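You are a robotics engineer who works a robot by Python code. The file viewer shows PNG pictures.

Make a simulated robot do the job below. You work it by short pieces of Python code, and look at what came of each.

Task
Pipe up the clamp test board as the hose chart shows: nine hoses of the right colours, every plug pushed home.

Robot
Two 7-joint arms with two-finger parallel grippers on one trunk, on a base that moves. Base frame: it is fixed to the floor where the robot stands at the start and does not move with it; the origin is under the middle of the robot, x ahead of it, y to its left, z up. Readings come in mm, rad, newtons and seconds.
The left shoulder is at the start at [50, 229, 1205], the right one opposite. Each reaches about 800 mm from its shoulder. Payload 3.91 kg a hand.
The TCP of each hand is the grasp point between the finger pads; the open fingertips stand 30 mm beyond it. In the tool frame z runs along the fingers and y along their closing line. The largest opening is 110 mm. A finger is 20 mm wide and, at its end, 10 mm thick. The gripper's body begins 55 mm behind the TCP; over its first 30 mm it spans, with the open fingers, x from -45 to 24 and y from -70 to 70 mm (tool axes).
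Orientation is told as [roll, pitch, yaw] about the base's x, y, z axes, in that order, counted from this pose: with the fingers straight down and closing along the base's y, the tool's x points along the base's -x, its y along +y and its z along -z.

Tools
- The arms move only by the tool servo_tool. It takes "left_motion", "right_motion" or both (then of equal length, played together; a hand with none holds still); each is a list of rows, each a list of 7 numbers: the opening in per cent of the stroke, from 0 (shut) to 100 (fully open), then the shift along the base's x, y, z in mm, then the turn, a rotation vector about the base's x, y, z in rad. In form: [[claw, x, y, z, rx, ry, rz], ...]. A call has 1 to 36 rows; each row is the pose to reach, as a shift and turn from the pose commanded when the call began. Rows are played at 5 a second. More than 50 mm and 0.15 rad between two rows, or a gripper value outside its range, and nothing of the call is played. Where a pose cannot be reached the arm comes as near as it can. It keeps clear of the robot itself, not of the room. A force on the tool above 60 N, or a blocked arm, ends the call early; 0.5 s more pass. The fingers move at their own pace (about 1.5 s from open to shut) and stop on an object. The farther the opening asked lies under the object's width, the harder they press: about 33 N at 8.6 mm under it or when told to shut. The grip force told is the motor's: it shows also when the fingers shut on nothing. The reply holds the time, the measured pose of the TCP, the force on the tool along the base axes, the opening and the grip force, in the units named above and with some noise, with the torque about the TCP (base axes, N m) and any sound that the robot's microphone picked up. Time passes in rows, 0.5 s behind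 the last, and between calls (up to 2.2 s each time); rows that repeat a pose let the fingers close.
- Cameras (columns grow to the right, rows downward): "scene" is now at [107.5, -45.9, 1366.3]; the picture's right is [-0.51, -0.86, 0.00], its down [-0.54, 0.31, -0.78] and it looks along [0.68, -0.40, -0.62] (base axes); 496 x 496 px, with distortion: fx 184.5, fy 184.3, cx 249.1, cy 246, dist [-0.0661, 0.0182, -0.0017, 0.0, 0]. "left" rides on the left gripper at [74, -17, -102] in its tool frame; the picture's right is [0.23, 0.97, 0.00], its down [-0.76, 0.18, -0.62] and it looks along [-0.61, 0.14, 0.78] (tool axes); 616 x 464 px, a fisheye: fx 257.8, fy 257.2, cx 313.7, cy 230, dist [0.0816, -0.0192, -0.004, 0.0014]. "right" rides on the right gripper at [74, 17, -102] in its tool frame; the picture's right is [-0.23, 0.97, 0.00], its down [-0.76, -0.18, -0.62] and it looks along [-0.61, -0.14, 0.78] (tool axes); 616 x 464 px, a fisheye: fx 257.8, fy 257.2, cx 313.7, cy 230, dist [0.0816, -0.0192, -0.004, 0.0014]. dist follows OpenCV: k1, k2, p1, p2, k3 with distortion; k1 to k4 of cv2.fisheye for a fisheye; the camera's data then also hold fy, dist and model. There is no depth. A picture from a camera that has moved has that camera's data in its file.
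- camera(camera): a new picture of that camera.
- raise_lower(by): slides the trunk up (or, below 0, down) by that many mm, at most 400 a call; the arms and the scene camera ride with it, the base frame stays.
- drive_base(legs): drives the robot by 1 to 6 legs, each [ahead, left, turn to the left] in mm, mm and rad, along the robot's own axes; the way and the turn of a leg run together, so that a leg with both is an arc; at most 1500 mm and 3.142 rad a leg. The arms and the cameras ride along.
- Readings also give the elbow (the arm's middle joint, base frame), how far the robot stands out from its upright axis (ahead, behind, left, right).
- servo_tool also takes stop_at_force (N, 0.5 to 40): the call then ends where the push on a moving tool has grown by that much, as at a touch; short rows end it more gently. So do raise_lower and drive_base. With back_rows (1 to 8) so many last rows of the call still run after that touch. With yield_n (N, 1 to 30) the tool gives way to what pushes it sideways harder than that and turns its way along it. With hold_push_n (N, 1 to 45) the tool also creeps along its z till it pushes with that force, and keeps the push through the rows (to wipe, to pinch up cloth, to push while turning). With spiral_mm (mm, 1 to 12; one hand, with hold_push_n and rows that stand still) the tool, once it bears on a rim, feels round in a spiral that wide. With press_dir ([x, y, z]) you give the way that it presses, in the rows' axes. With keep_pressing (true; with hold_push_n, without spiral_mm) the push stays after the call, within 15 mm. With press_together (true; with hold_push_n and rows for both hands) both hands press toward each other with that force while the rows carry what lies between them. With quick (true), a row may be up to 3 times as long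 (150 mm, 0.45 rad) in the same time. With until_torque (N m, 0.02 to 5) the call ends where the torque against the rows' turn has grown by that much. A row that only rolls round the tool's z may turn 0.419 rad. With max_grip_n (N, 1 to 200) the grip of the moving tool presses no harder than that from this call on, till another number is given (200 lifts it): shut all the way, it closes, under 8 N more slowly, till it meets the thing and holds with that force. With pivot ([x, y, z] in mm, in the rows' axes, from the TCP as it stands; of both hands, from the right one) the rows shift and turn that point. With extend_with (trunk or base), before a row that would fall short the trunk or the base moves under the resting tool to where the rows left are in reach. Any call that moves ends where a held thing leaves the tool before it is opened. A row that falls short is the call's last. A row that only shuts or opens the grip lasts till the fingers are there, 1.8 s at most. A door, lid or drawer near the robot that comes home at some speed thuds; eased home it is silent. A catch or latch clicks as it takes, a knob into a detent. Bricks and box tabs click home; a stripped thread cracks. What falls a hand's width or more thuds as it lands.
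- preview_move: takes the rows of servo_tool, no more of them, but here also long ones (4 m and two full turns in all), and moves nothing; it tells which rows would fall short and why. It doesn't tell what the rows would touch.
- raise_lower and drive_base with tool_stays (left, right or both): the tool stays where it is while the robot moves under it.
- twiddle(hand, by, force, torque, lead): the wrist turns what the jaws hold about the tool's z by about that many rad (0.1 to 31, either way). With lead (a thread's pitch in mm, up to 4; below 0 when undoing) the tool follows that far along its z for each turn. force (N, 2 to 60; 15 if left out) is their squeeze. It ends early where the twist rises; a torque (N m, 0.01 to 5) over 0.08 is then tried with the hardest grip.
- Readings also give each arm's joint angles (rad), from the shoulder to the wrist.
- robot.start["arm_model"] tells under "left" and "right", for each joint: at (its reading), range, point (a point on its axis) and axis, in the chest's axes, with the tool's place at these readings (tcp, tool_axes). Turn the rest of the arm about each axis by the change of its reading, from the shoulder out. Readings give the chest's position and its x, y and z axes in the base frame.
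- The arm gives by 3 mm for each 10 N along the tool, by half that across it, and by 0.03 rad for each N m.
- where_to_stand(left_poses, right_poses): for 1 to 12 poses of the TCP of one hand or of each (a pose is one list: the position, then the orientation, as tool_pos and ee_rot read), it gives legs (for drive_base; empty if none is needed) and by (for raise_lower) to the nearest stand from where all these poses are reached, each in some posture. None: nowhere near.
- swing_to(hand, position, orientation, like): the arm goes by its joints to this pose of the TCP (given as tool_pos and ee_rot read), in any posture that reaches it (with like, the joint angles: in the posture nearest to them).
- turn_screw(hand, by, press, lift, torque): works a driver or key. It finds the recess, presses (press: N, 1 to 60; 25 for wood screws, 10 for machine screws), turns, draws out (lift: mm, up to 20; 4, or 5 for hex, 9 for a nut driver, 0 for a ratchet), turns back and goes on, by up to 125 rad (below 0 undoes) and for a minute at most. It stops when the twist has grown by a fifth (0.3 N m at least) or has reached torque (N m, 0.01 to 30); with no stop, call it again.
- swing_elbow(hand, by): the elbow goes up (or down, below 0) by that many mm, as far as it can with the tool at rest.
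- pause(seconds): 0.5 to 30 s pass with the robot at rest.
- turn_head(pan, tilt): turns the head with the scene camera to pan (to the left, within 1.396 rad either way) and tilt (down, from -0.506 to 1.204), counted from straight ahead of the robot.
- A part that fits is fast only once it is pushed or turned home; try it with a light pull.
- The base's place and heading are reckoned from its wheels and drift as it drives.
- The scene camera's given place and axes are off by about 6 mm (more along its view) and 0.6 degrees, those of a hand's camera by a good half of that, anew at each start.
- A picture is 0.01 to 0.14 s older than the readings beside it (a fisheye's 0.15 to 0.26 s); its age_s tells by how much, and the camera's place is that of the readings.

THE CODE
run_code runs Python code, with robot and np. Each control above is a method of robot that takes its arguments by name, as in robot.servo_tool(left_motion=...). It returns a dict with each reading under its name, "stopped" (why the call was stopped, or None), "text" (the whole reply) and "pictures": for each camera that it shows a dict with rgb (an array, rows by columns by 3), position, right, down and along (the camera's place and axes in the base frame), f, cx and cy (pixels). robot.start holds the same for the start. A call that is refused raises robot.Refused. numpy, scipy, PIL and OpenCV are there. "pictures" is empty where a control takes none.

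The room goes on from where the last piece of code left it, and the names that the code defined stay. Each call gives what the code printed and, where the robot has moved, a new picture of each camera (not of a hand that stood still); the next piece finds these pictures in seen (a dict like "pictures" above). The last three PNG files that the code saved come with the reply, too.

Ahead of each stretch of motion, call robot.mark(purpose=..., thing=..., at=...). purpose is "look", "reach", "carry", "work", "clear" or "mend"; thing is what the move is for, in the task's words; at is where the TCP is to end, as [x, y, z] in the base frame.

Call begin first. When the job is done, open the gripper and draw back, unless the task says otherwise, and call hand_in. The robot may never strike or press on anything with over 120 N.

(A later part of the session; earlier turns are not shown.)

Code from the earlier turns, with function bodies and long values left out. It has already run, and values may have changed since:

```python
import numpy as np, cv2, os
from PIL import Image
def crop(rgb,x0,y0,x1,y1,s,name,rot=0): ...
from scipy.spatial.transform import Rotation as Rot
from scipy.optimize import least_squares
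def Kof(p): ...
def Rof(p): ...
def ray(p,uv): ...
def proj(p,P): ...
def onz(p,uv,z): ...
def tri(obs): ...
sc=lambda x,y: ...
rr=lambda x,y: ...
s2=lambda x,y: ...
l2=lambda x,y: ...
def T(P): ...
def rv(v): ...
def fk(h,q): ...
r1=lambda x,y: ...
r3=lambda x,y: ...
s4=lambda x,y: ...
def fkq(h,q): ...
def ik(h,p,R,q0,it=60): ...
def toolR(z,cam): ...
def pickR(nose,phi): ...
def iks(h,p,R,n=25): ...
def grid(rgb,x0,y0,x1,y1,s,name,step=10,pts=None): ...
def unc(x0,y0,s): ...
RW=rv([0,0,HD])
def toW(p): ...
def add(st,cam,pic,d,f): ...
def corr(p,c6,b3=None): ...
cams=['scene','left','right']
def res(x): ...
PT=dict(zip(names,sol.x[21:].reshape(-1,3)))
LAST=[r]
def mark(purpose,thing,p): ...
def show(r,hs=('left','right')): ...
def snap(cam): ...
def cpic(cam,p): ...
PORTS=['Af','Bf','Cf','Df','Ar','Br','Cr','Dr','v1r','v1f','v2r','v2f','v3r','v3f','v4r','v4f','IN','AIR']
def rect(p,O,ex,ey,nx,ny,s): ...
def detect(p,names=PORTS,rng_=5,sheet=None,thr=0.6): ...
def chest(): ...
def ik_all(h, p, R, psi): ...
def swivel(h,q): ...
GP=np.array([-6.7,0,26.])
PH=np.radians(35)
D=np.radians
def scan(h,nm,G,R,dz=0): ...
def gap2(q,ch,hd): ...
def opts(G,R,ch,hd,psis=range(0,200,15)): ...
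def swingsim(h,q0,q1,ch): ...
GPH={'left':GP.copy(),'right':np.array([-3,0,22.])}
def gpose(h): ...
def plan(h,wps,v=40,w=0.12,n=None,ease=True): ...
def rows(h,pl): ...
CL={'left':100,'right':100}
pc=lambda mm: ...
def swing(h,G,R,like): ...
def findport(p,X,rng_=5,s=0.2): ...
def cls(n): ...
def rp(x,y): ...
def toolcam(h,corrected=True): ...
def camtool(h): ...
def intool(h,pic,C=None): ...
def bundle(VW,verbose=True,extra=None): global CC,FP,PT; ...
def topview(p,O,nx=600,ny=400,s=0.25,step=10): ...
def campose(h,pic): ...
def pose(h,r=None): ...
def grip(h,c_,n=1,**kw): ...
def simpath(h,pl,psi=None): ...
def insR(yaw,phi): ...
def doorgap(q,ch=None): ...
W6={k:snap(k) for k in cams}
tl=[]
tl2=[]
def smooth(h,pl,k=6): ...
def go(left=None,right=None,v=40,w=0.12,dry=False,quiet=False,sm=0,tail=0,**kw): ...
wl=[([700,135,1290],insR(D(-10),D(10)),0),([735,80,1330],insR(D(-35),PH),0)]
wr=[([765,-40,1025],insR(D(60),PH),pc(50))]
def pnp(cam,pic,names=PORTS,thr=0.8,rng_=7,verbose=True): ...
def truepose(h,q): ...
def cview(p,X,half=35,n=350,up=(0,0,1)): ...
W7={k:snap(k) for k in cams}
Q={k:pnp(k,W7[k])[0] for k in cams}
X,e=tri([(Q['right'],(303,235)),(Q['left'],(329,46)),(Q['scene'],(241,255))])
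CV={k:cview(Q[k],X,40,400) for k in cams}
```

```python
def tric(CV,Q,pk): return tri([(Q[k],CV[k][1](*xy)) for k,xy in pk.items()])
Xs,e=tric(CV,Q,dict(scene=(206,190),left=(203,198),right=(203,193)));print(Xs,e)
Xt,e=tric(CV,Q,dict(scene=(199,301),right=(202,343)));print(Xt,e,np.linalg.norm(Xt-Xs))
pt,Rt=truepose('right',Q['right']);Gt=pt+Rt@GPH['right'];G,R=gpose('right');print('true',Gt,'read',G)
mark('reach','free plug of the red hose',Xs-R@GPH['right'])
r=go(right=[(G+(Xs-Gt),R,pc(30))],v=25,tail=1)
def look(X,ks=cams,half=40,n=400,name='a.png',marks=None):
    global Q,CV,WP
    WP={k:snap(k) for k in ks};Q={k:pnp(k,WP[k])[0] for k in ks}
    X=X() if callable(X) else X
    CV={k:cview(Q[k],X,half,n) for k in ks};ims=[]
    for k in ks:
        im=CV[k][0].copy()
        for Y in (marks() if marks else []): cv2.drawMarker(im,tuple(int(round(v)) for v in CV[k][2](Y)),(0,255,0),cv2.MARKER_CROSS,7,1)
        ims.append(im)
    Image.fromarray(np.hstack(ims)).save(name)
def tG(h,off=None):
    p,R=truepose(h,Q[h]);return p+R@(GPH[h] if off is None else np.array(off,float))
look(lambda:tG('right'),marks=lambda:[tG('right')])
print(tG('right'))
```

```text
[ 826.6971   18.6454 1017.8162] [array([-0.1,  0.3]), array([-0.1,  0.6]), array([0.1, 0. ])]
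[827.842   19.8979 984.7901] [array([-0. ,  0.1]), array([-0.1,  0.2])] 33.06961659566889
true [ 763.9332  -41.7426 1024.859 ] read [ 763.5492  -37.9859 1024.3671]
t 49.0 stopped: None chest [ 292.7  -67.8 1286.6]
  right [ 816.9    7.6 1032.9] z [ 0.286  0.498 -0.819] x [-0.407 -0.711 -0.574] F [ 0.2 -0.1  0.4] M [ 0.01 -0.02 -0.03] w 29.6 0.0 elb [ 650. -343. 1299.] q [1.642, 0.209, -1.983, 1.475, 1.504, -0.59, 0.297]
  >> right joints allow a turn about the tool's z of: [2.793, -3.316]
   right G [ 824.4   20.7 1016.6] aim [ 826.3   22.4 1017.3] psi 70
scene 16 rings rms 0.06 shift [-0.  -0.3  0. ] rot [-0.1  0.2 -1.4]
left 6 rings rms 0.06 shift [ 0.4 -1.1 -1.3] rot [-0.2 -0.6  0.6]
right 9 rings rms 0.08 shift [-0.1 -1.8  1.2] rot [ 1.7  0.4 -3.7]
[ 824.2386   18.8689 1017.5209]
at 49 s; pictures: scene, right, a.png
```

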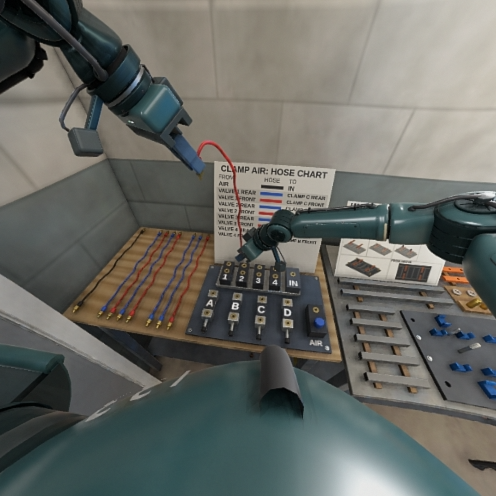

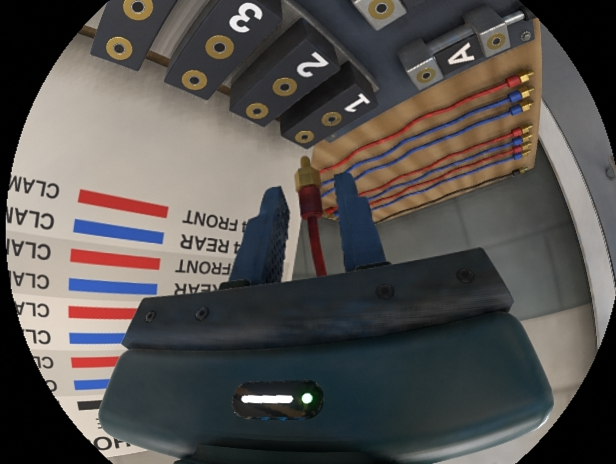

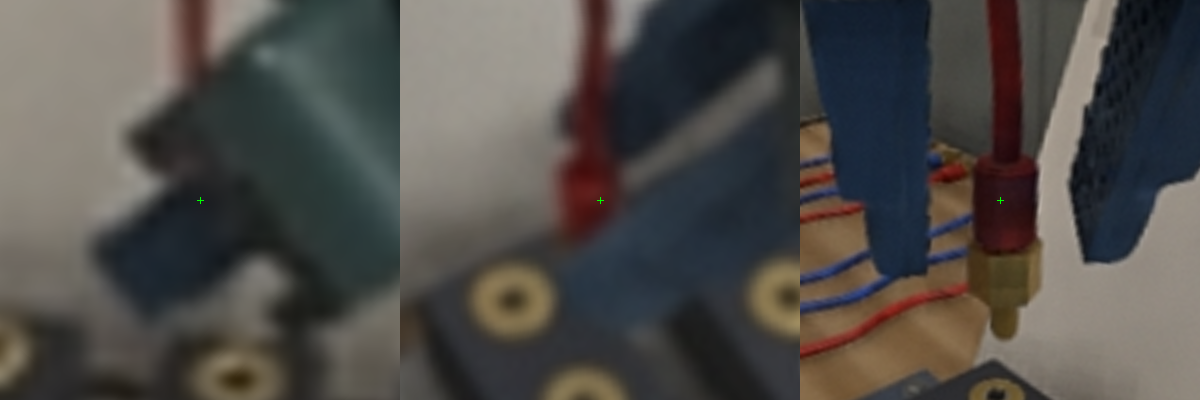

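```python
r=grip('right',0)
look(lambda:tG('right'),ks=['left','right'],half=40,n=560,marks=lambda:[tG('right')])
```

```text
t 49.8 stopped: None chest [ 292.8  -67.7 1286.6]
  right [ 817.     7.8 1033. ] z [ 0.286  0.498 -0.819] x [-0.407 -0.711 -0.574] F [ 0.2 -0.4  0.2] M [ 0.02  0.01 -0.03] w 12.2 33.8 elb [ 650. -343. 1300.] q [1.642, 0.209, -1.983, 1.473, 1.503, -0.59, 0.297]
  >> right joints allow a turn about the tool's z of: [2.793, -3.316]
left 6 rings rms 0.05 shift [ 0.4 -1.2 -1.3] rot [-0.1 -0.5  0.1]
right 9 rings rms 0.1 shift [-0.1 -1.9  0.9] rot [ 1.4  0.7 -3.2]
at 50 s; pictures: scene, right, a.png
```

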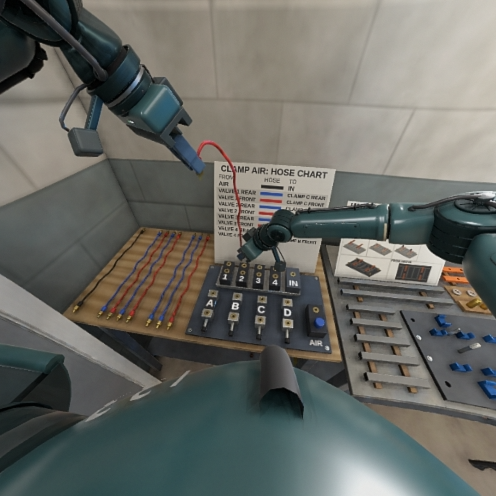

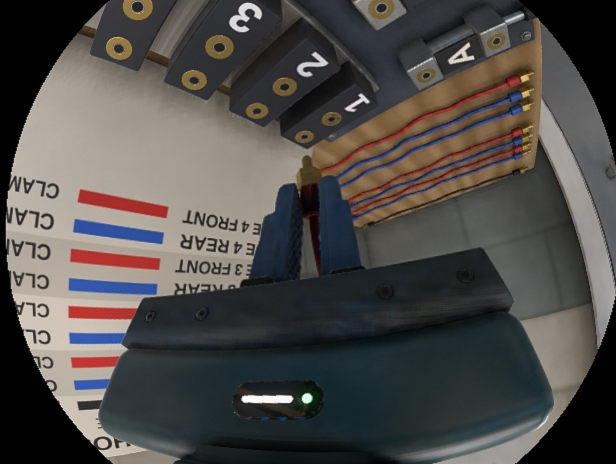

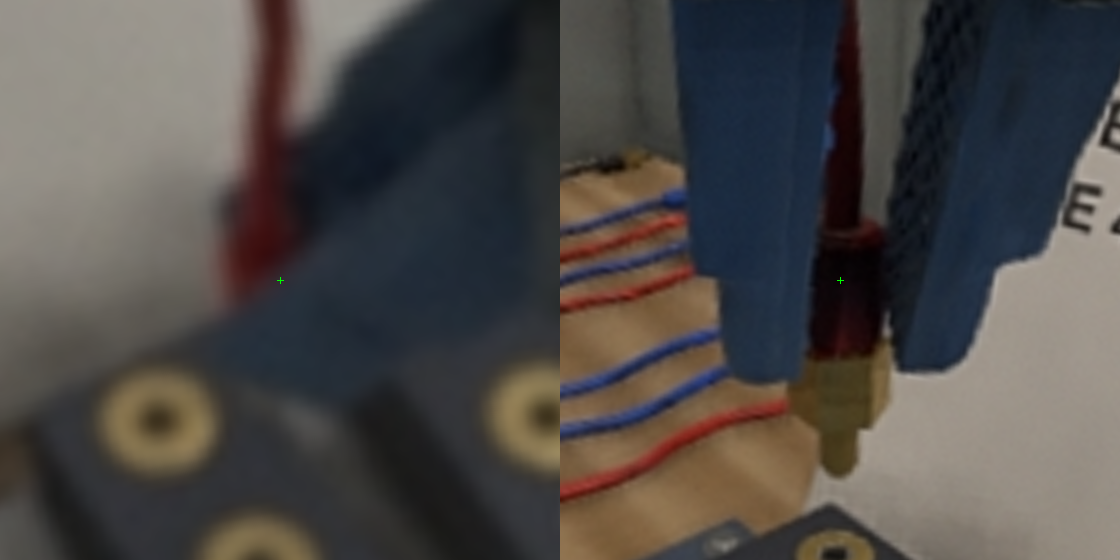

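```python
NT={h:GPH[h]+31*np.array([np.sin(PH),0,np.cos(PH)]) for h in GPH}   # nose tip in the tool frame
AX={h:np.array([np.sin(PH),0,np.cos(PH)]) for h in GPH}
job=dict(left='v3f',right='Dr')
Gl=PT['v3f']+[0,0,31+18];Gr=PT['Dr']+[0,0,31+18]
wl=[([800,0,1130],insR(D(-40),PH),0),(Gl,insR(D(-42),PH),0)]
wr=[([770,-110,1005],insR(D(52),PH),0),(Gr,insR(D(48),PH),0)]
go(left=wl,right=wr,dry=True)
mark('carry','red hose to valve 3 front and clamp D rear',Gr-wr[-1][1]@GPH['right'])
r=go(left=wl,right=wr,v=35,tail=1)
def look2(name='a.png',half=30,n=400,ks=('left','right'),hs=('left','right')):
    global Q,CV2,WP
    WP={k:snap(k) for k in ks};Q={k:pnp(k,WP[k])[0] for k in ks};CV2={};rws=[]
    for h in hs:
        tip=tG(h,NT[h]);print(h,'tip',tip.round(1),'port',PT[job[h]].round(1))
        CV2[h]={k:cview(Q[k],tip,half,n) for k in ks};ims=[]
        for k in ks:
            im=CV2[h][k][0].copy();Rt=truepose(h,Q[h])[1]
            for Y in [tip,tip-Rt@AX[h]*31,PT[job[h]]]: cv2.drawMarker(im,tuple(int(round(v)) for v in CV2[h][k][2](Y)),(0,255,0),cv2.MARKER_CROSS,7,1)
            ims.append(im)
        rws.append(np.hstack(ims))
    Image.fromarray(np.vstack(rws)).save(name)
look2(n=500)
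```

```text
12 rows every row is in reach
  gaps {60: 145, 75: 116, 90: 104}
t 53.0 stopped: None chest [ 293.4  -67.  1284.9]
  left [822.2 -27.4 979.9] z [ 0.422 -0.389 -0.819] x [-0.608  0.548 -0.574] F [-0.4 -0.2 -0.2] M [-0.01 -0.01 -0.01] w 11.8 32.6 elb [ 610.  306. 1214.] q [1.314, 0.546, -1.707, 1.662, -2.154, 0.787, -2.545]
  right [ 738.3 -159.2  961.6] z [ 0.38   0.429 -0.819] x [-0.549 -0.609 -0.573] F [-0.1  0.3 -0.2] M [-0.01  0.   -0.01] w 12.2 32.6 elb [ 587. -490. 1267.] q [1.545, 0.726, -2.122, 1.984, 0.775, -0.571, 0.869]
  >> left joints allow a turn about the tool's z of: [1.396, -6.283]
  >> right joints allow a turn about the tool's z of: [3.491, -4.538]
   left G [837.2 -41.2 962.4] aim [835.8 -42.4 961.3] psi 89
   right G [ 748.3 -147.9  945.3] aim [ 746.  -148.6  945.1] psi 71
   doorgap 206
left 9 rings rms 0.12 shift [ 0.2 -1.6 -0.8] rot [-0.9 -1.9  2.8]
right 8 rings rms 0.14 shift [ 0.3 -2.5 -0.4] rot [-1.6  1.6 -1.6]
left tip [837.3 -43.1 930.8] port [835.8 -42.4 912.3]
right tip [ 748.6 -150.1  914.2] port [ 746.  -148.6  896.1]
at 53 s; pictures: scene, right, left, a.png
```

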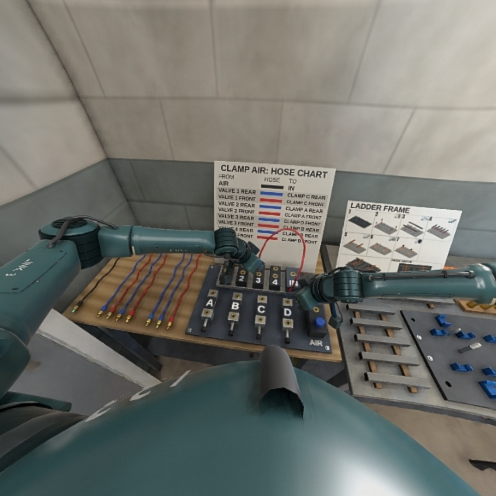

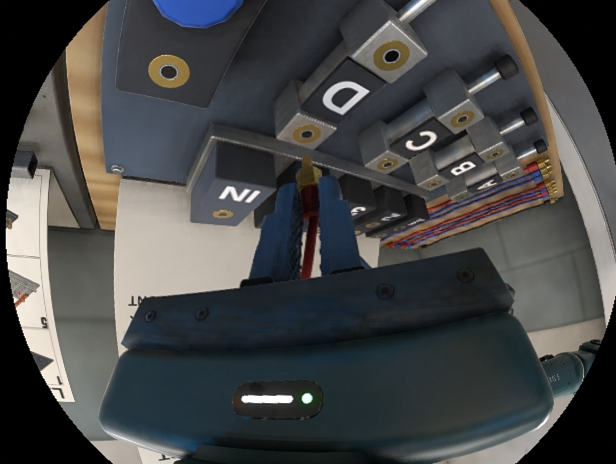

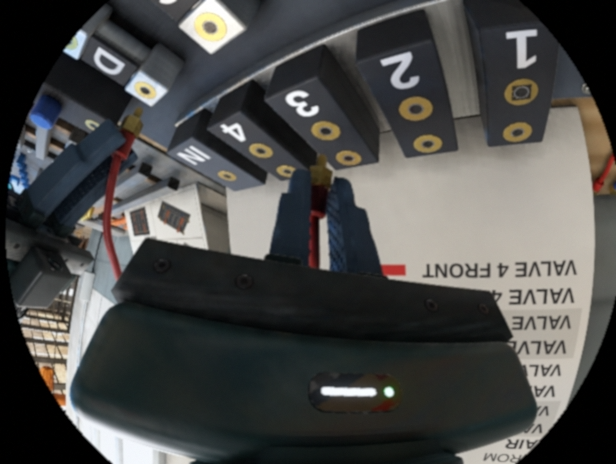

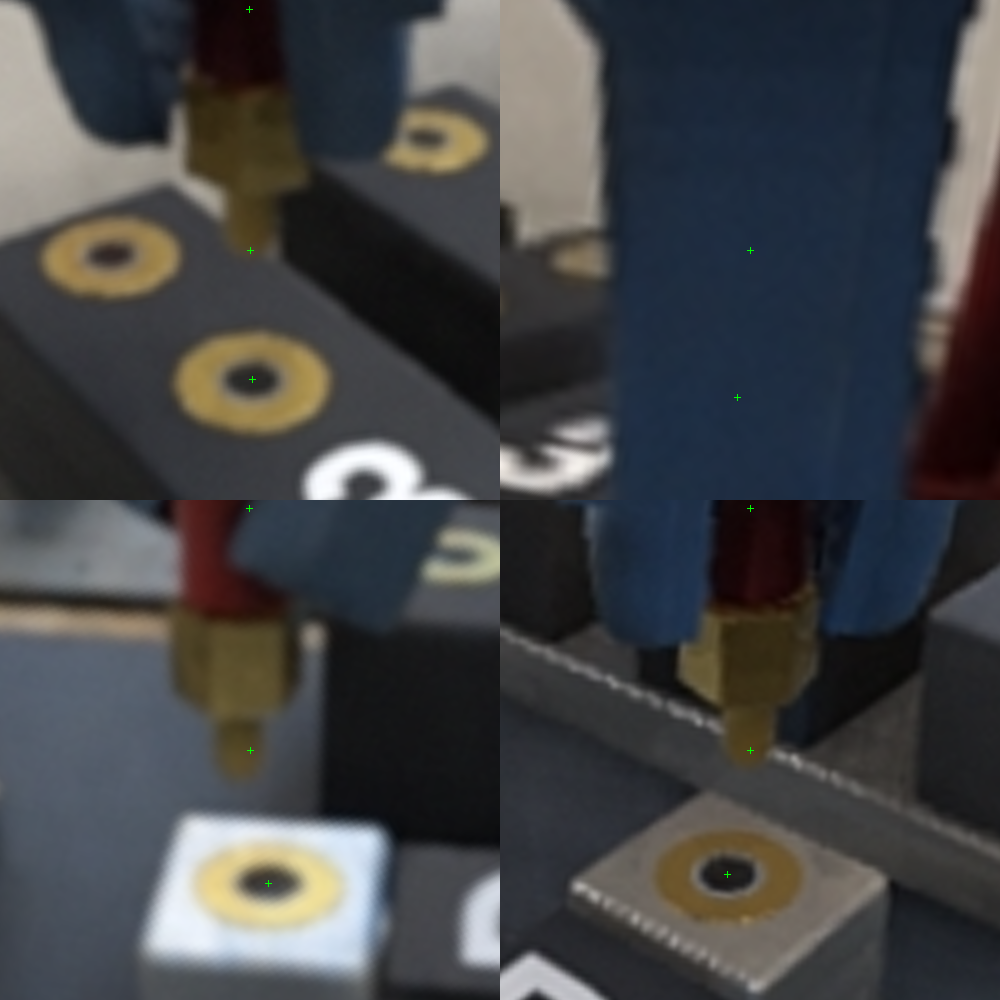

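```python
def settip(h,pk):
    X,e=tri([(Q[k],CV2[h][k][1](*xy)) for k,xy in pk.items()]);p,R=truepose(h,Q[h]);print('tip',X.round(1),e,'in tool',(R.T@(X-p)).round(1),'was',NT[h].round(1));NT[h]=R.T@(X-p);return X
Xt=settip('right',dict(left=(240,280),right=(248,266)))
G,R=gpose('right');dlt=PT['Dr']-Xt
mark('work','plug into clamp D rear',pose('right')[0]+dlt-[0,0,10])
r=go(right=[(G+dlt+[0,0,4],R,0)],v=8)
G,R=gpose('right')
r=go(right=[(G+[0,0,-16],R,0)],v=3,stop_at_force=5)
look2(n=500,hs=('right',))
```

```text
tip [ 749.6 -148.8  910.6] [array([0. , 0.1]), array([ 0.1, -0.1])] in tool [15.5  0.  51.2] was [14.8  0.  47.4]
t 53.8 stopped: None chest [ 293.3  -67.  1284.9]
  right [ 734.2 -159.2  950.8] z [ 0.382  0.431 -0.818] x [-0.547 -0.608 -0.575] F [ 0.6  0.2 -0.3] M [-0.02  0.02 -0.03] w 12.2 32.8 elb [ 584. -492. 1260.] q [1.51, 0.73, -2.115, 1.979, 0.735, -0.572, 0.885]
  >> right joints allow a turn about the tool's z of: [3.491, -4.538]
   right G [ 744.3 -147.9  934.5] aim [ 744.7 -147.6  934.8] psi 72
t 55.8 stopped: stopped in row 7 (right hand): the force on the tool changed by as much as was asked; the commanded pose now lies on the row's line, as far along as the tool got chest [ 293.4  -66.7 1284.8]
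  right [ 734.9 -159.8  940.6] z [ 0.382  0.435 -0.816] x [-0.549 -0.604 -0.579] F [-0.9  2.4  0.1] M [0.07 0.05 0.04] w 12.2 32.8 elb [ 585. -489. 1250.] q [1.47, 0.726, -2.105, 1.957, 0.703, -0.56, 0.89]
  >> right joints allow a turn about the tool's z of: [3.491, -4.538]
  >> stopped in row 7 (right hand): the force on the tool changed by as much as was asked; the commanded pose now lies on the row's line, as far along as the tool got
   right G [ 744.9 -148.5  924.4] aim [ 744.3 -147.9  918.5] psi 72
left 9 rings rms 0.26 shift [ 0.8 -1.8 -1. ] rot [-1.2  0.1  2.4]
right 6 rings rms 0.16 shift [ 0.6 -1.6 -0.2] rot [-0.1  0.8  0.4]
right tip [ 746.4 -148.4  889.7] port [ 746.  -148.6  896.1]
at 56 s; pictures: scene, right, a.png
```

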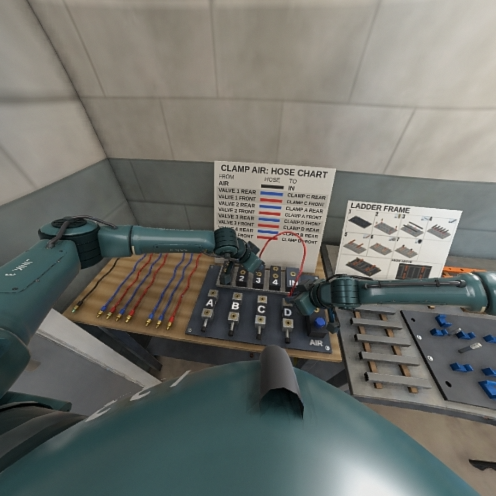

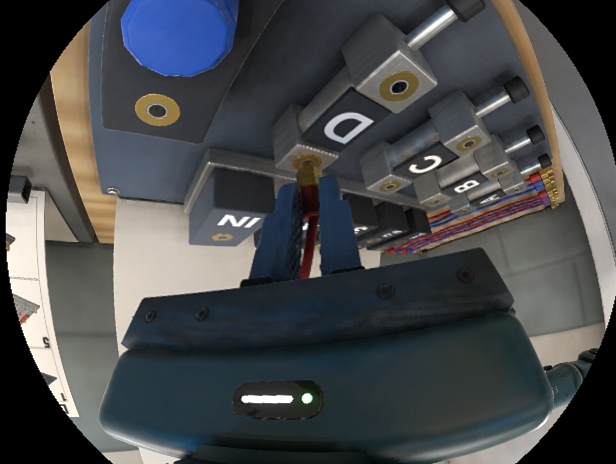

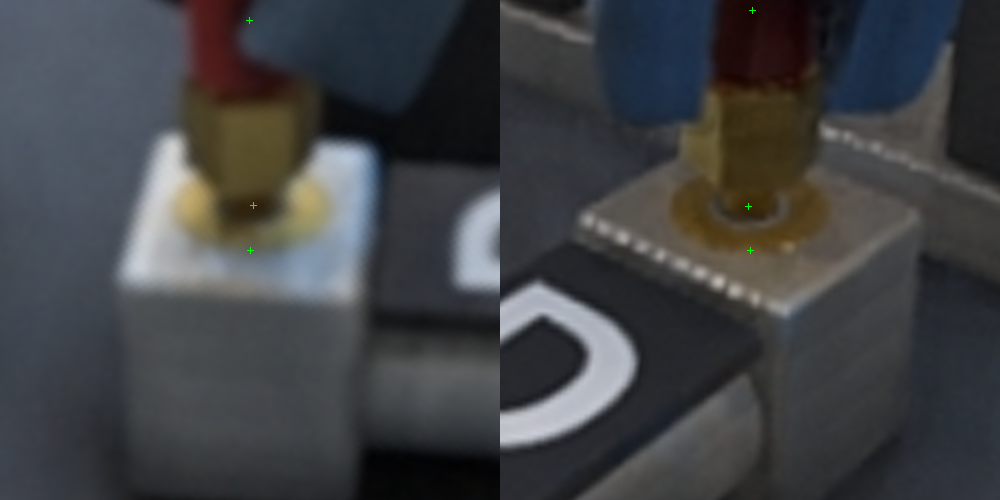

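```python
G,R=gpose('right')
r=robot.servo_tool(right_motion=[[0,0,0,-z,0,0,0] for z in (2,4,6,8,10,12,14)],stop_at_force=25);LAST[0]=r;show(r,('right',));print(gpose('right')[0])
look2(n=500,hs=('right',))
```

```text
t 57.5 stopped: None chest [ 290.6  -67.6 1284.4]
  right [ 734.4 -159.   934.2] z [ 0.39   0.434 -0.812] x [-0.542 -0.605 -0.584] F [-2.2 -3.4 14.4] M [ 0.13 -0.06  0.01] w 12.2 33.1 elb [ 584. -490. 1240.] q [1.44, 0.723, -2.093, 1.943, 0.668, -0.562, 0.899]
  >> right joints allow a turn about the tool's z of: [3.491, -4.712]
  >> heard: snap
[ 744.5579 -147.6141  918.0699]
left 8 rings rms 0.15 shift [ 1.  -0.4 -0.4] rot [-1.8  1.4  1.2]
right 6 rings rms 0.19 shift [ 0.5 -1.9  0.3] rot [ 1.4 -0.9 -0.7]
right tip [ 746.4 -148.2  883.6] port [ 746.  -148.6  896.1]
at 58 s; pictures: scene, right, a.png
```

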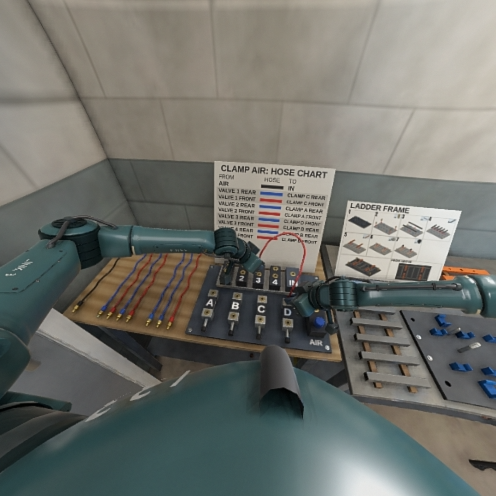

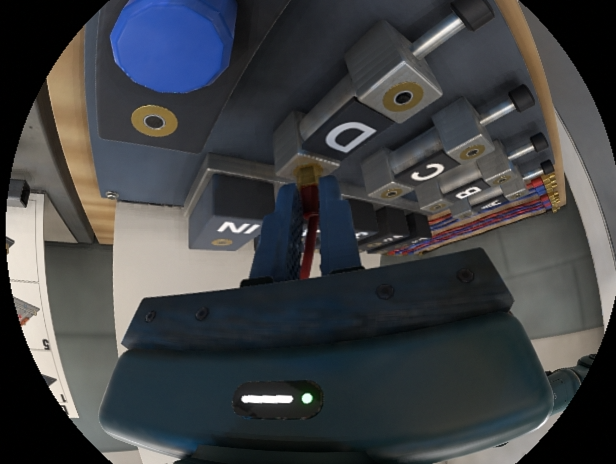

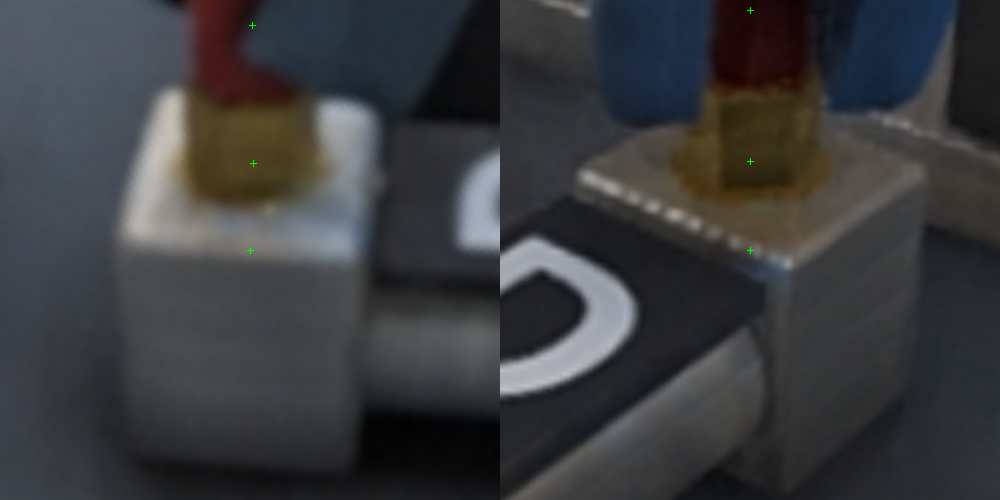

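```python
def rel(h,rws,**kw):
    r=robot.servo_tool(**{h+'_motion':[[float(c_),*map(float,RW@np.array(d,float)),0,0,0] for c_,d in rws]},**kw);LAST[0]=r;CL[h]=rws[-1][0]
    print(h,'t',r['clock'],'G',gpose(h)[0].round(1),'F',(RW.T@np.array(r[h+'_ft_force'])).round(1),'w',r[h+'_gripper_width'],'|',r['stopped'],[l for l in r['text'].split('\n') if 'heard' in l]);return r
r=rel('right',[(0,[0,0,5]),(0,[0,0,10])])
look2(n=500)
```

```text
right t 58.2 G [ 745.1 -147.9  918.1] F [ 0.7  1.9 -1.3] w 12.2 | None []
left 8 rings rms 0.11 shift [ 0.3 -1.1 -0.2] rot [-3.1 -1.3  2.7]
right 6 rings rms 0.18 shift [-0. -2. -1.] rot [-6.4  2.5 -1. ]
left tip [837.6 -42.6 931.5] port [835.8 -42.4 912.3]
right tip [ 746.4 -148.1  883.6] port [ 746.  -148.6  896.1]
at 58 s; pictures: scene, a.png
```

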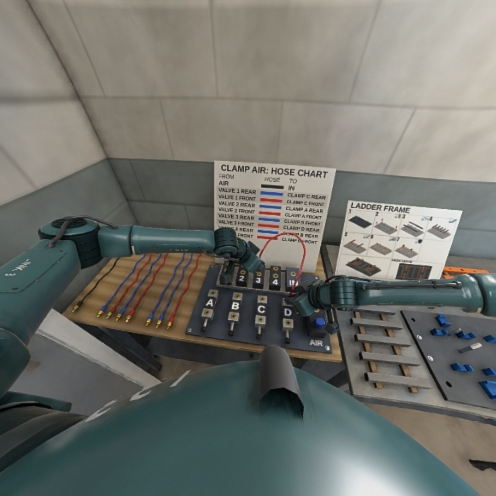

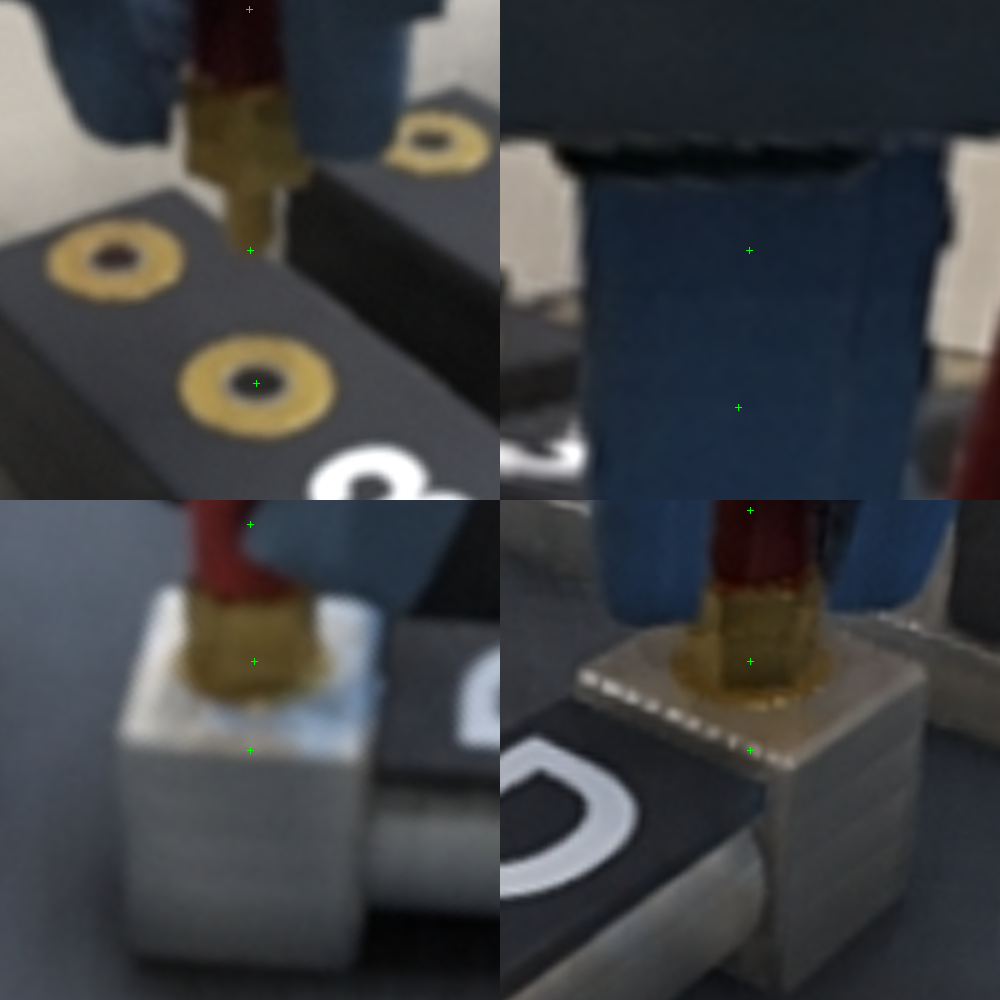

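```python
def Fw(h): return RW.T@np.array(LAST[0][h+'_ft_force'])
def enter(h,port,tip=None,thing=None):
    tip=tG(h,NT[h]) if tip is None else tip
    d=PT[port]-tip;hz=-d[2]
    mark('work','plug into '+PN[port],pose(h)[0]+d-[0,0,12])
    rws=[(0,[d[0]*.7,d[1]*.7,-(hz-3)*.35]),(0,[d[0],d[1],-(hz-3)*.75]),(0,[d[0],d[1],-(hz-3)]),(0,[d[0],d[1],-hz]),(0,[d[0],d[1],-hz-2.5]),(0,[d[0],d[1],-hz-4.5])]
    z0=gpose(h)[0][2];r=rel(h,rws,stop_at_force=6)
    depth=z0-gpose(h)[0][2]-hz;print('depth',round(depth,1));return depth
def push(h,depth):
    tot=12.3-depth+8.5
    r=rel(h,[(0,[0,0,-z]) for z in np.linspace(0,tot,7)[1:]],stop_at_force=28)
    return 'snap' in r['text']
PN={n:('valve %s %s'%(n[1],'front' if n[2]=='f' else 'rear') if n[0]=='v' else (n if n in('IN','AIR') else 'clamp %s %s'%(n[0],'front' if n[1]=='f' else 'rear'))) for n in PORTS}
NT['left']=NT['left']+0.8*AX['left']
dp=enter('left','v3f')
if dp>2.5 and Fw('left')[2]<4: print(push('left',dp))
look2(n=500,hs=('left',),ks=('left',))
```

```text
left t 60.6 G [836.1 -42.3 943.5] F [-0.7  0.   0.4] w 11.8 | None []
depth 0.3
left 6 rings rms 0.11 shift [ 0.4 -1.1 -1.9] rot [-1.5  1.2  2.2]
left tip [836.6 -43.3 910. ] port [835.8 -42.4 912.3]
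at 61 s; pictures: scene, left, a.png
```

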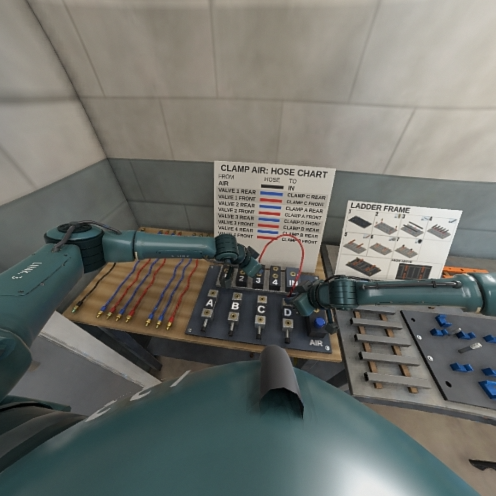

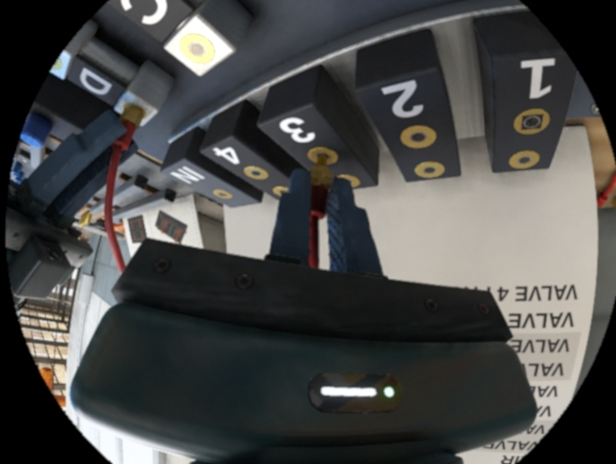

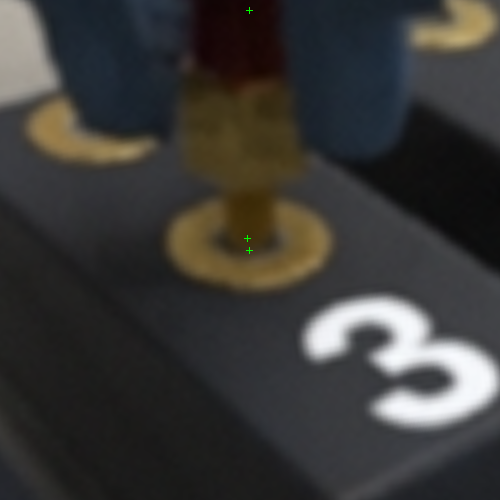

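```python
r=rel('left',[(0,[0,0,-2]),(0,[0,0,-4])],stop_at_force=6)
if Fw('left')[2]<4: print(push('left',6))
look2(n=500,hs=('left',),ks=('left',))
```

```text
left t 61.3 G [835.6 -41.3 940.6] F [0.9 0.5 1.6] w 11.8 | None []
left t 62.8 G [835.6 -42.5 930.1] F [-0.4  0.9 10.9] w 11.8 | None ['heard: snap']
True
left 5 rings rms 0.2 shift [0.8 0.1 2.3] rot [-5.7 -3.3  1.9]
left tip [837.  -43.3 901.4] port [835.8 -42.4 912.3]
at 63 s; pictures: scene, left, a.png
```

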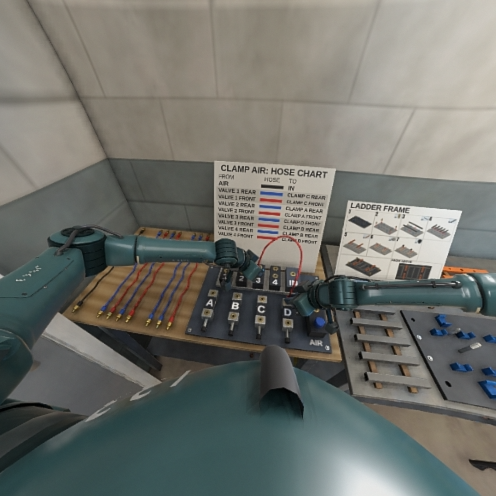

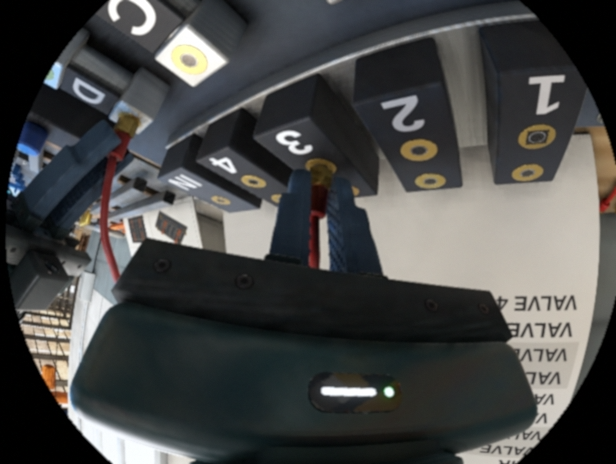

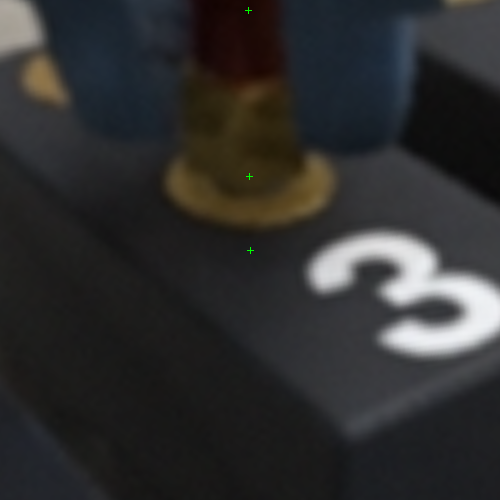

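```python
r=rel('left',[(0,[0,0,5]),(0,[0,0,9.5])])
def both_open(mm,hs=('left','right')):
    r=robot.servo_tool(**{h+'_motion':[[pc(mm),0,0,0,0,0,0]] for h in hs});LAST[0]=r
    for h in hs: CL[h]=pc(mm)
    print('open',[r[h+'_gripper_width'] for h in hs],r['stopped'],r['clock'])
mark('clear','red hose',[700,-200,1010])
both_open(22)
Gl,Rl=gpose('left');Gr,Rr=gpose('right')
Rp=pickR([-1,-0.01,0],PH)
wl=[(Gl-Rl[:,2]*55,Rl,pc(22)),([720,130,1010],insR(D(-15),D(-10)),pc(22)),([650,255,925],Rp,pc(22)),([640,260,878],Rp,pc(22))]
wr=[(Gr-Rr[:,2]*55,Rr,pc(22)),([690,-190,1080],insR(D(50),PH),pc(50))]
go(left=wl,right=wr,dry=True)
```

```text
left t 63.4 G [836.  -42.6 929. ] F [ 2.3 -3.7 -2.8] w 11.8 | None []
open [21.7, 22.2] None 65.1
19 rows every row is in reach
  gaps {60: 156, 75: 137, 90: 131}
at 65 s; pictures: scene, right, left
```

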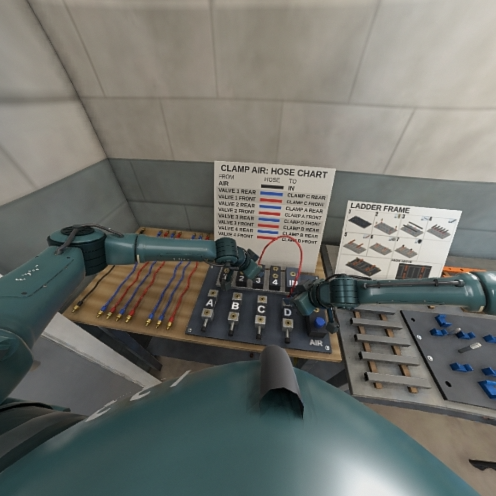

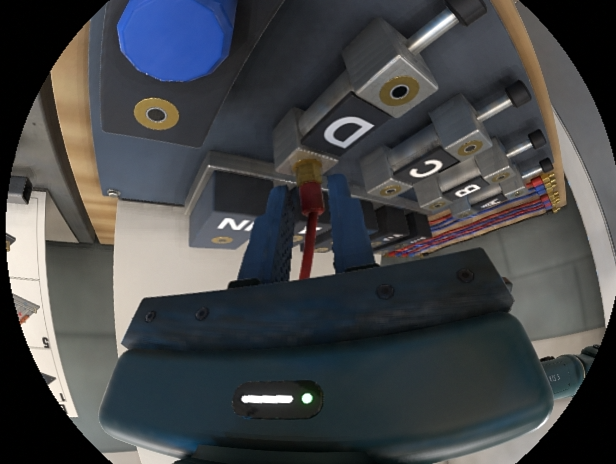

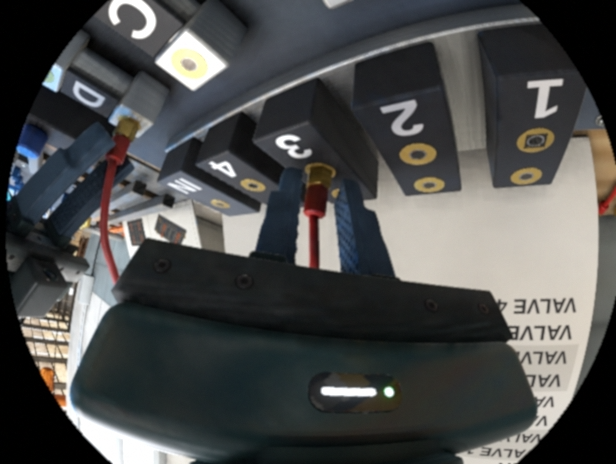

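```python
mark('reach','blue hose plug',np.array([640,260,878])-Rp@GP)
r=go(left=wl,right=wr,tail=1)
def pickview(Y,name='a.png'):
    global Q
    q=cpic('left',snap('left'));Q={'left':q}
    G=gpose('left')[0];im=topview(q,[640,Y,858.5],600,500,0.15)
    x=int(round((Y-G[1])/0.15+299.5));y=int(round((640-G[0])/0.15+249.5));cv2.drawMarker(im,(x,y),(255,255,0),cv2.MARKER_CROSS,15,1)
    Image.fromarray(im).save(name)
pickview(260)
grid(snap('scene')['rgb'],190,190,350,360,5,'b.png')
```

```text
t 69.5 stopped: None chest [ 293.2  -68.  1282.9]
  left [656.8 259.9 901.3] z [-0.822 -0.006 -0.569] x [-0.569 -0.01   0.822] F [-0.1  0.  -0.1] M [-0.01  0.01 -0.01] w 21.7 0.0 elb [ 577.  337. 1183.] q [1.197, 0.663, -1.888, 1.016, -1.203, 1.861, -2.798]
  right [ 680.8 -203.  1095.1] z [ 0.372  0.436 -0.819] x [-0.53  -0.625 -0.573] F [ 0.2 -0.1  0.6] M [-0.01  0.01 -0.01] w 50.7 0.1 elb [ 505. -556. 1334.] q [1.95, 1.038, -2.121, 2.363, 1.203, -0.742, 0.6]
  >> left joints allow a turn about the tool's z of: [0.175, -5.934]
  >> right joints allow a turn about the tool's z of: [2.443, -3.84]
   left G [639.2 259.8 881. ] aim [640 260 878] psi 69
   right G [ 690.6 -191.5 1078.8] aim [ 690 -190 1080] psi 75
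   doorgap 171
at 70 s; pictures: scene, right, left, a.png, b.png
```

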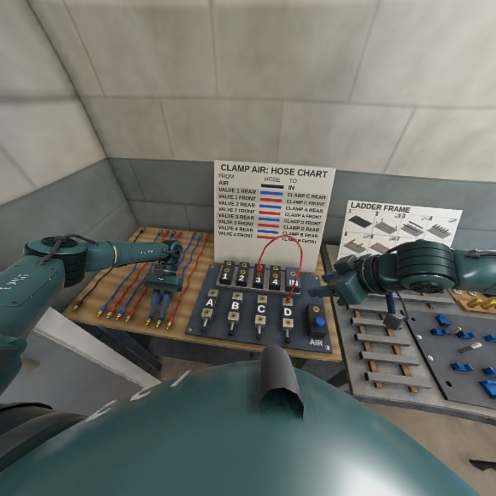

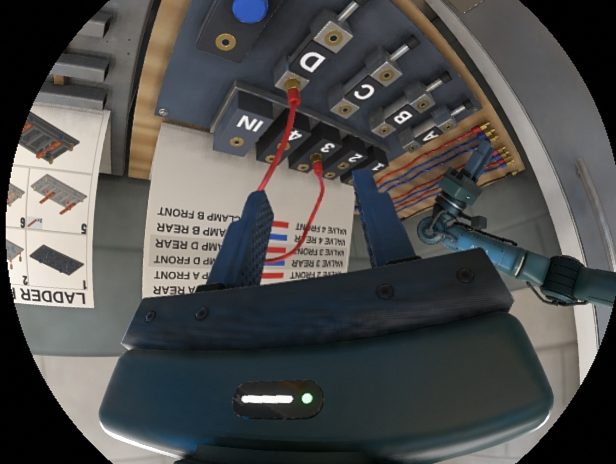

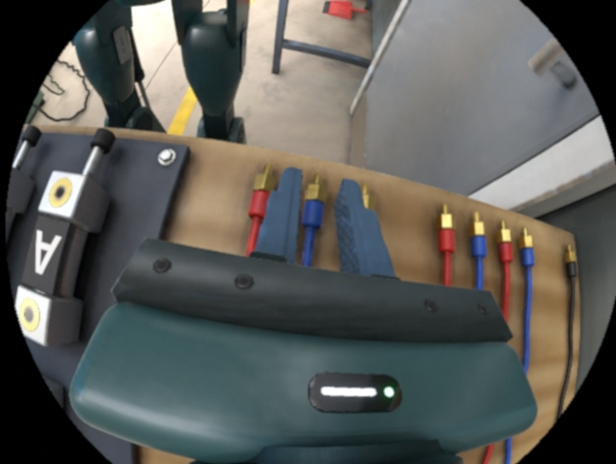

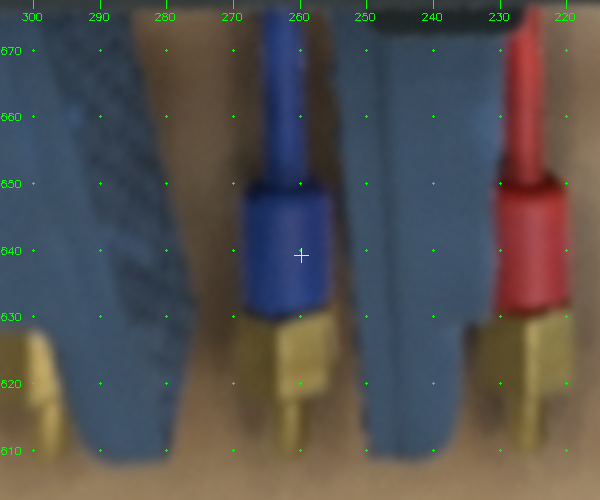

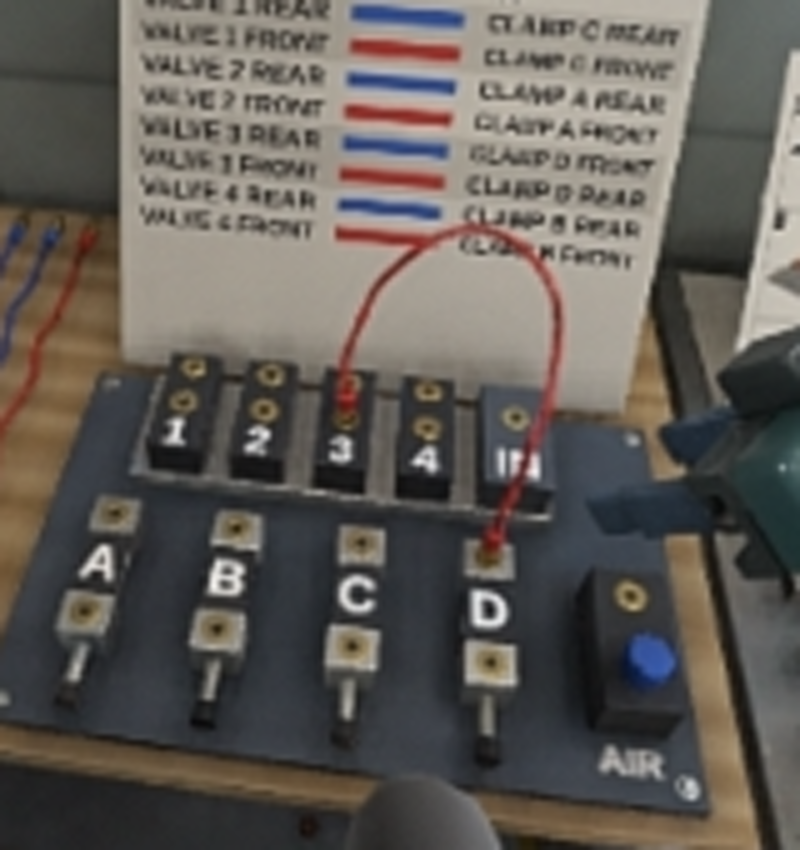

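```python
def pickdown(dx,dy):
    G,R=gpose('left');hz=G[2]-858
    r=rel('left',[(CL['left'],[dx*.7,dy*.7,-hz*.35]),(CL['left'],[dx,dy,-hz*.7]),(CL['left'],[dx,dy,-hz+3]),(CL['left'],[dx,dy,-hz]),(CL['left'],[dx,dy,-hz-2.5]),(CL['left'],[dx,dy,-hz-5]),(CL['left'],[dx,dy,-hz-7.5])],stop_at_force=3)
    return r
def inhand(h,name='a.png'):
    t=intool(h,snap(h));tip=GPH[h]+31.8*AXN
    im,back,fwd=cview(t,tip-12*AXN,30,500,up=-AXN)
    for Y in (tip,GPH[h]): cv2.drawMarker(im,tuple(int(round(v)) for v in fwd(Y)),(0,255,0),cv2.MARKER_CROSS,7,1)
    Image.fromarray(im).save(name);return t,back
AXN=np.array([np.sin(PH),0,np.cos(PH)])
r=pickdown(0,2)
if r['stopped']:
    r=grip('left',0);inhand('left')
    def carrypath(Y,hold,yaw):
        G,R=gpose('left')
        return [(G+[3,-3,45],R,0),([635,min(Y-20,215),1060],insR(D(3),D(-40)),0),([605,165,1200],insR(D(3),D(-25)),0),([735,175,1232],insR(D(-3),D(-3)),0),(hold,insR(D(yaw),PH),0)]
    wl=carrypath(260,[735,90,1412],-35)
    wr=[([715,-140,1125],insR(D(55),PH),pc(50)),([785,-42,1105],insR(D(60),PH),pc(50))]
    go(left=wl,right=wr,sm=6,dry=True)
```

```text
left t 71.7 G [639.5 262.5 854.9] F [-0.4  0.6  0.2] w 21.7 | stopped in row 7 (left hand): the force on the tool changed by as much as was asked; the commanded pose now lies on the row's line, as far along as the tool got []
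t 72.2 stopped: None chest [ 293.2  -68.  1282.9]
  left [657.  262.7 875.2] z [-0.822 -0.007 -0.57 ] x [-0.57  -0.007  0.822] F [-0.1  0.3 -0.2] M [ 0.01 -0.01 -0.01] w 12.1 32.8 elb [ 583.  321. 1166.] q [1.143, 0.611, -1.89, 0.902, -1.222, 1.838, -2.862]
  >> left joints allow a turn about the tool's z of: [0.175, -5.934]
25 rows every row is in reach
  gaps {60: 126, 75: 103, 90: 88}
at 72 s; pictures: scene, left, a.png
```

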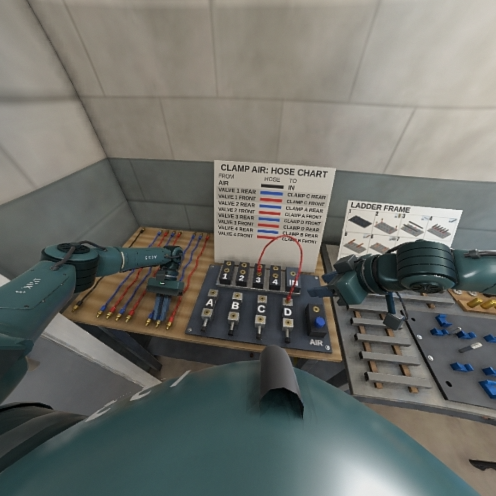

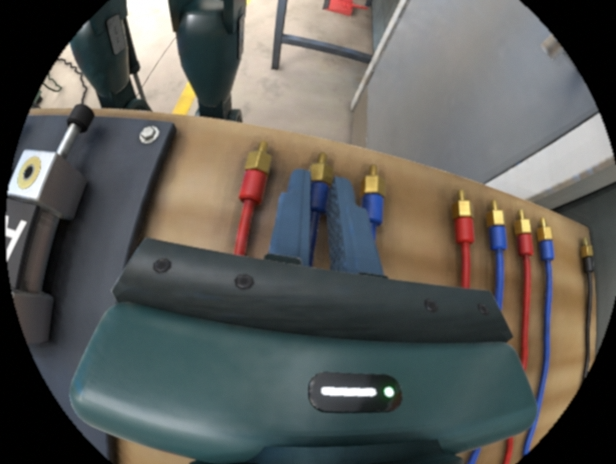

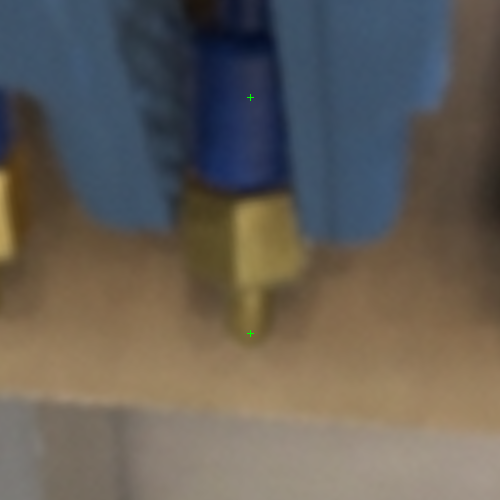

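```python
def peel(Y,hold,yaw,shift=0,yw=0):
    G,R=gpose('left');Yf=Y+14
    return [([662,Y+1-shift*.3,964],insR(D(0),D(-45)),0),([734,Y+4-shift,1085],insR(D(0),D(-20)),0),([843,Y+8-shift,1165],insR(D(yw*.6),D(10)),0),
            ([945+110*(1-np.cos(D(yw))),Yf-110*np.sin(D(yw)),1205],insR(D(yw),PH),0),([915,min(Yf-110*np.sin(D(yw)),330),1275],insR(D(yw*.7),PH),0),([790,215,1355],insR(D(-10),PH),0),(hold,insR(D(yaw),PH),0)]
wl=peel(260,[735,90,1412],-35)
go(left=wl,right=wr,sm=6,dry=True)
```

```text
30 rows every row is in reach
  gaps {60: 128, 75: 109, 90: 93}
at 72 s; pictures: scene
```

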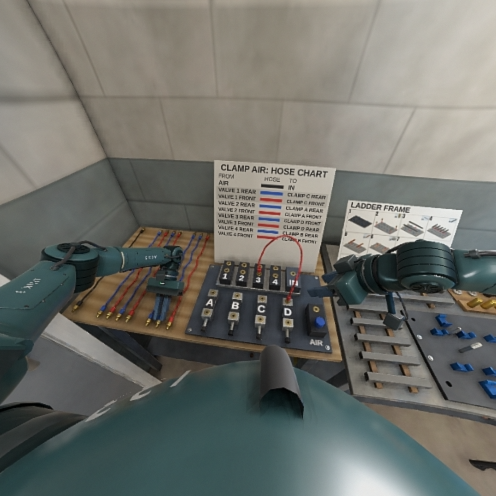

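```python
mark('carry','blue hose',np.array([735,90,1412])-wl[-1][1]@GP)
r=go(left=wl,right=wr,sm=6)
```

```text
t 78.7 stopped: None chest [ 293.2  -68.  1282.4]
  left [ 718.3  100.8 1428. ] z [ 0.47  -0.333 -0.818] x [-0.671  0.467 -0.576] F [-0.8  0.4 -1.2] M [ 0.03  0.03 -0.02] w 12.1 32.9 elb [ 523.  386. 1408.] q [2.149, 0.857, -1.262, 1.778, -1.262, 1.627, -2.674]
  right [ 775.9  -53.8 1120.2] z [ 0.289  0.495 -0.82 ] x [-0.406 -0.712 -0.573] F [-0.7 -0.9 -0.6] M [0.02 0.01 0.01] w 50.7 0.0 elb [ 619. -419. 1354.] q [1.864, 0.466, -1.941, 1.819, 1.569, -0.698, 0.342]
  >> left joints allow a turn about the tool's z of: [0.349, -5.934]
  >> right joints allow a turn about the tool's z of: [2.618, -3.316]
   left G [ 735.    89.  1410.6] aim [ 735   90 1412] psi 102
   right G [ 783.5  -40.7 1103.8] aim [ 785  -42 1105] psi 70
   doorgap 124
at 80 s; pictures: scene, right, left
```

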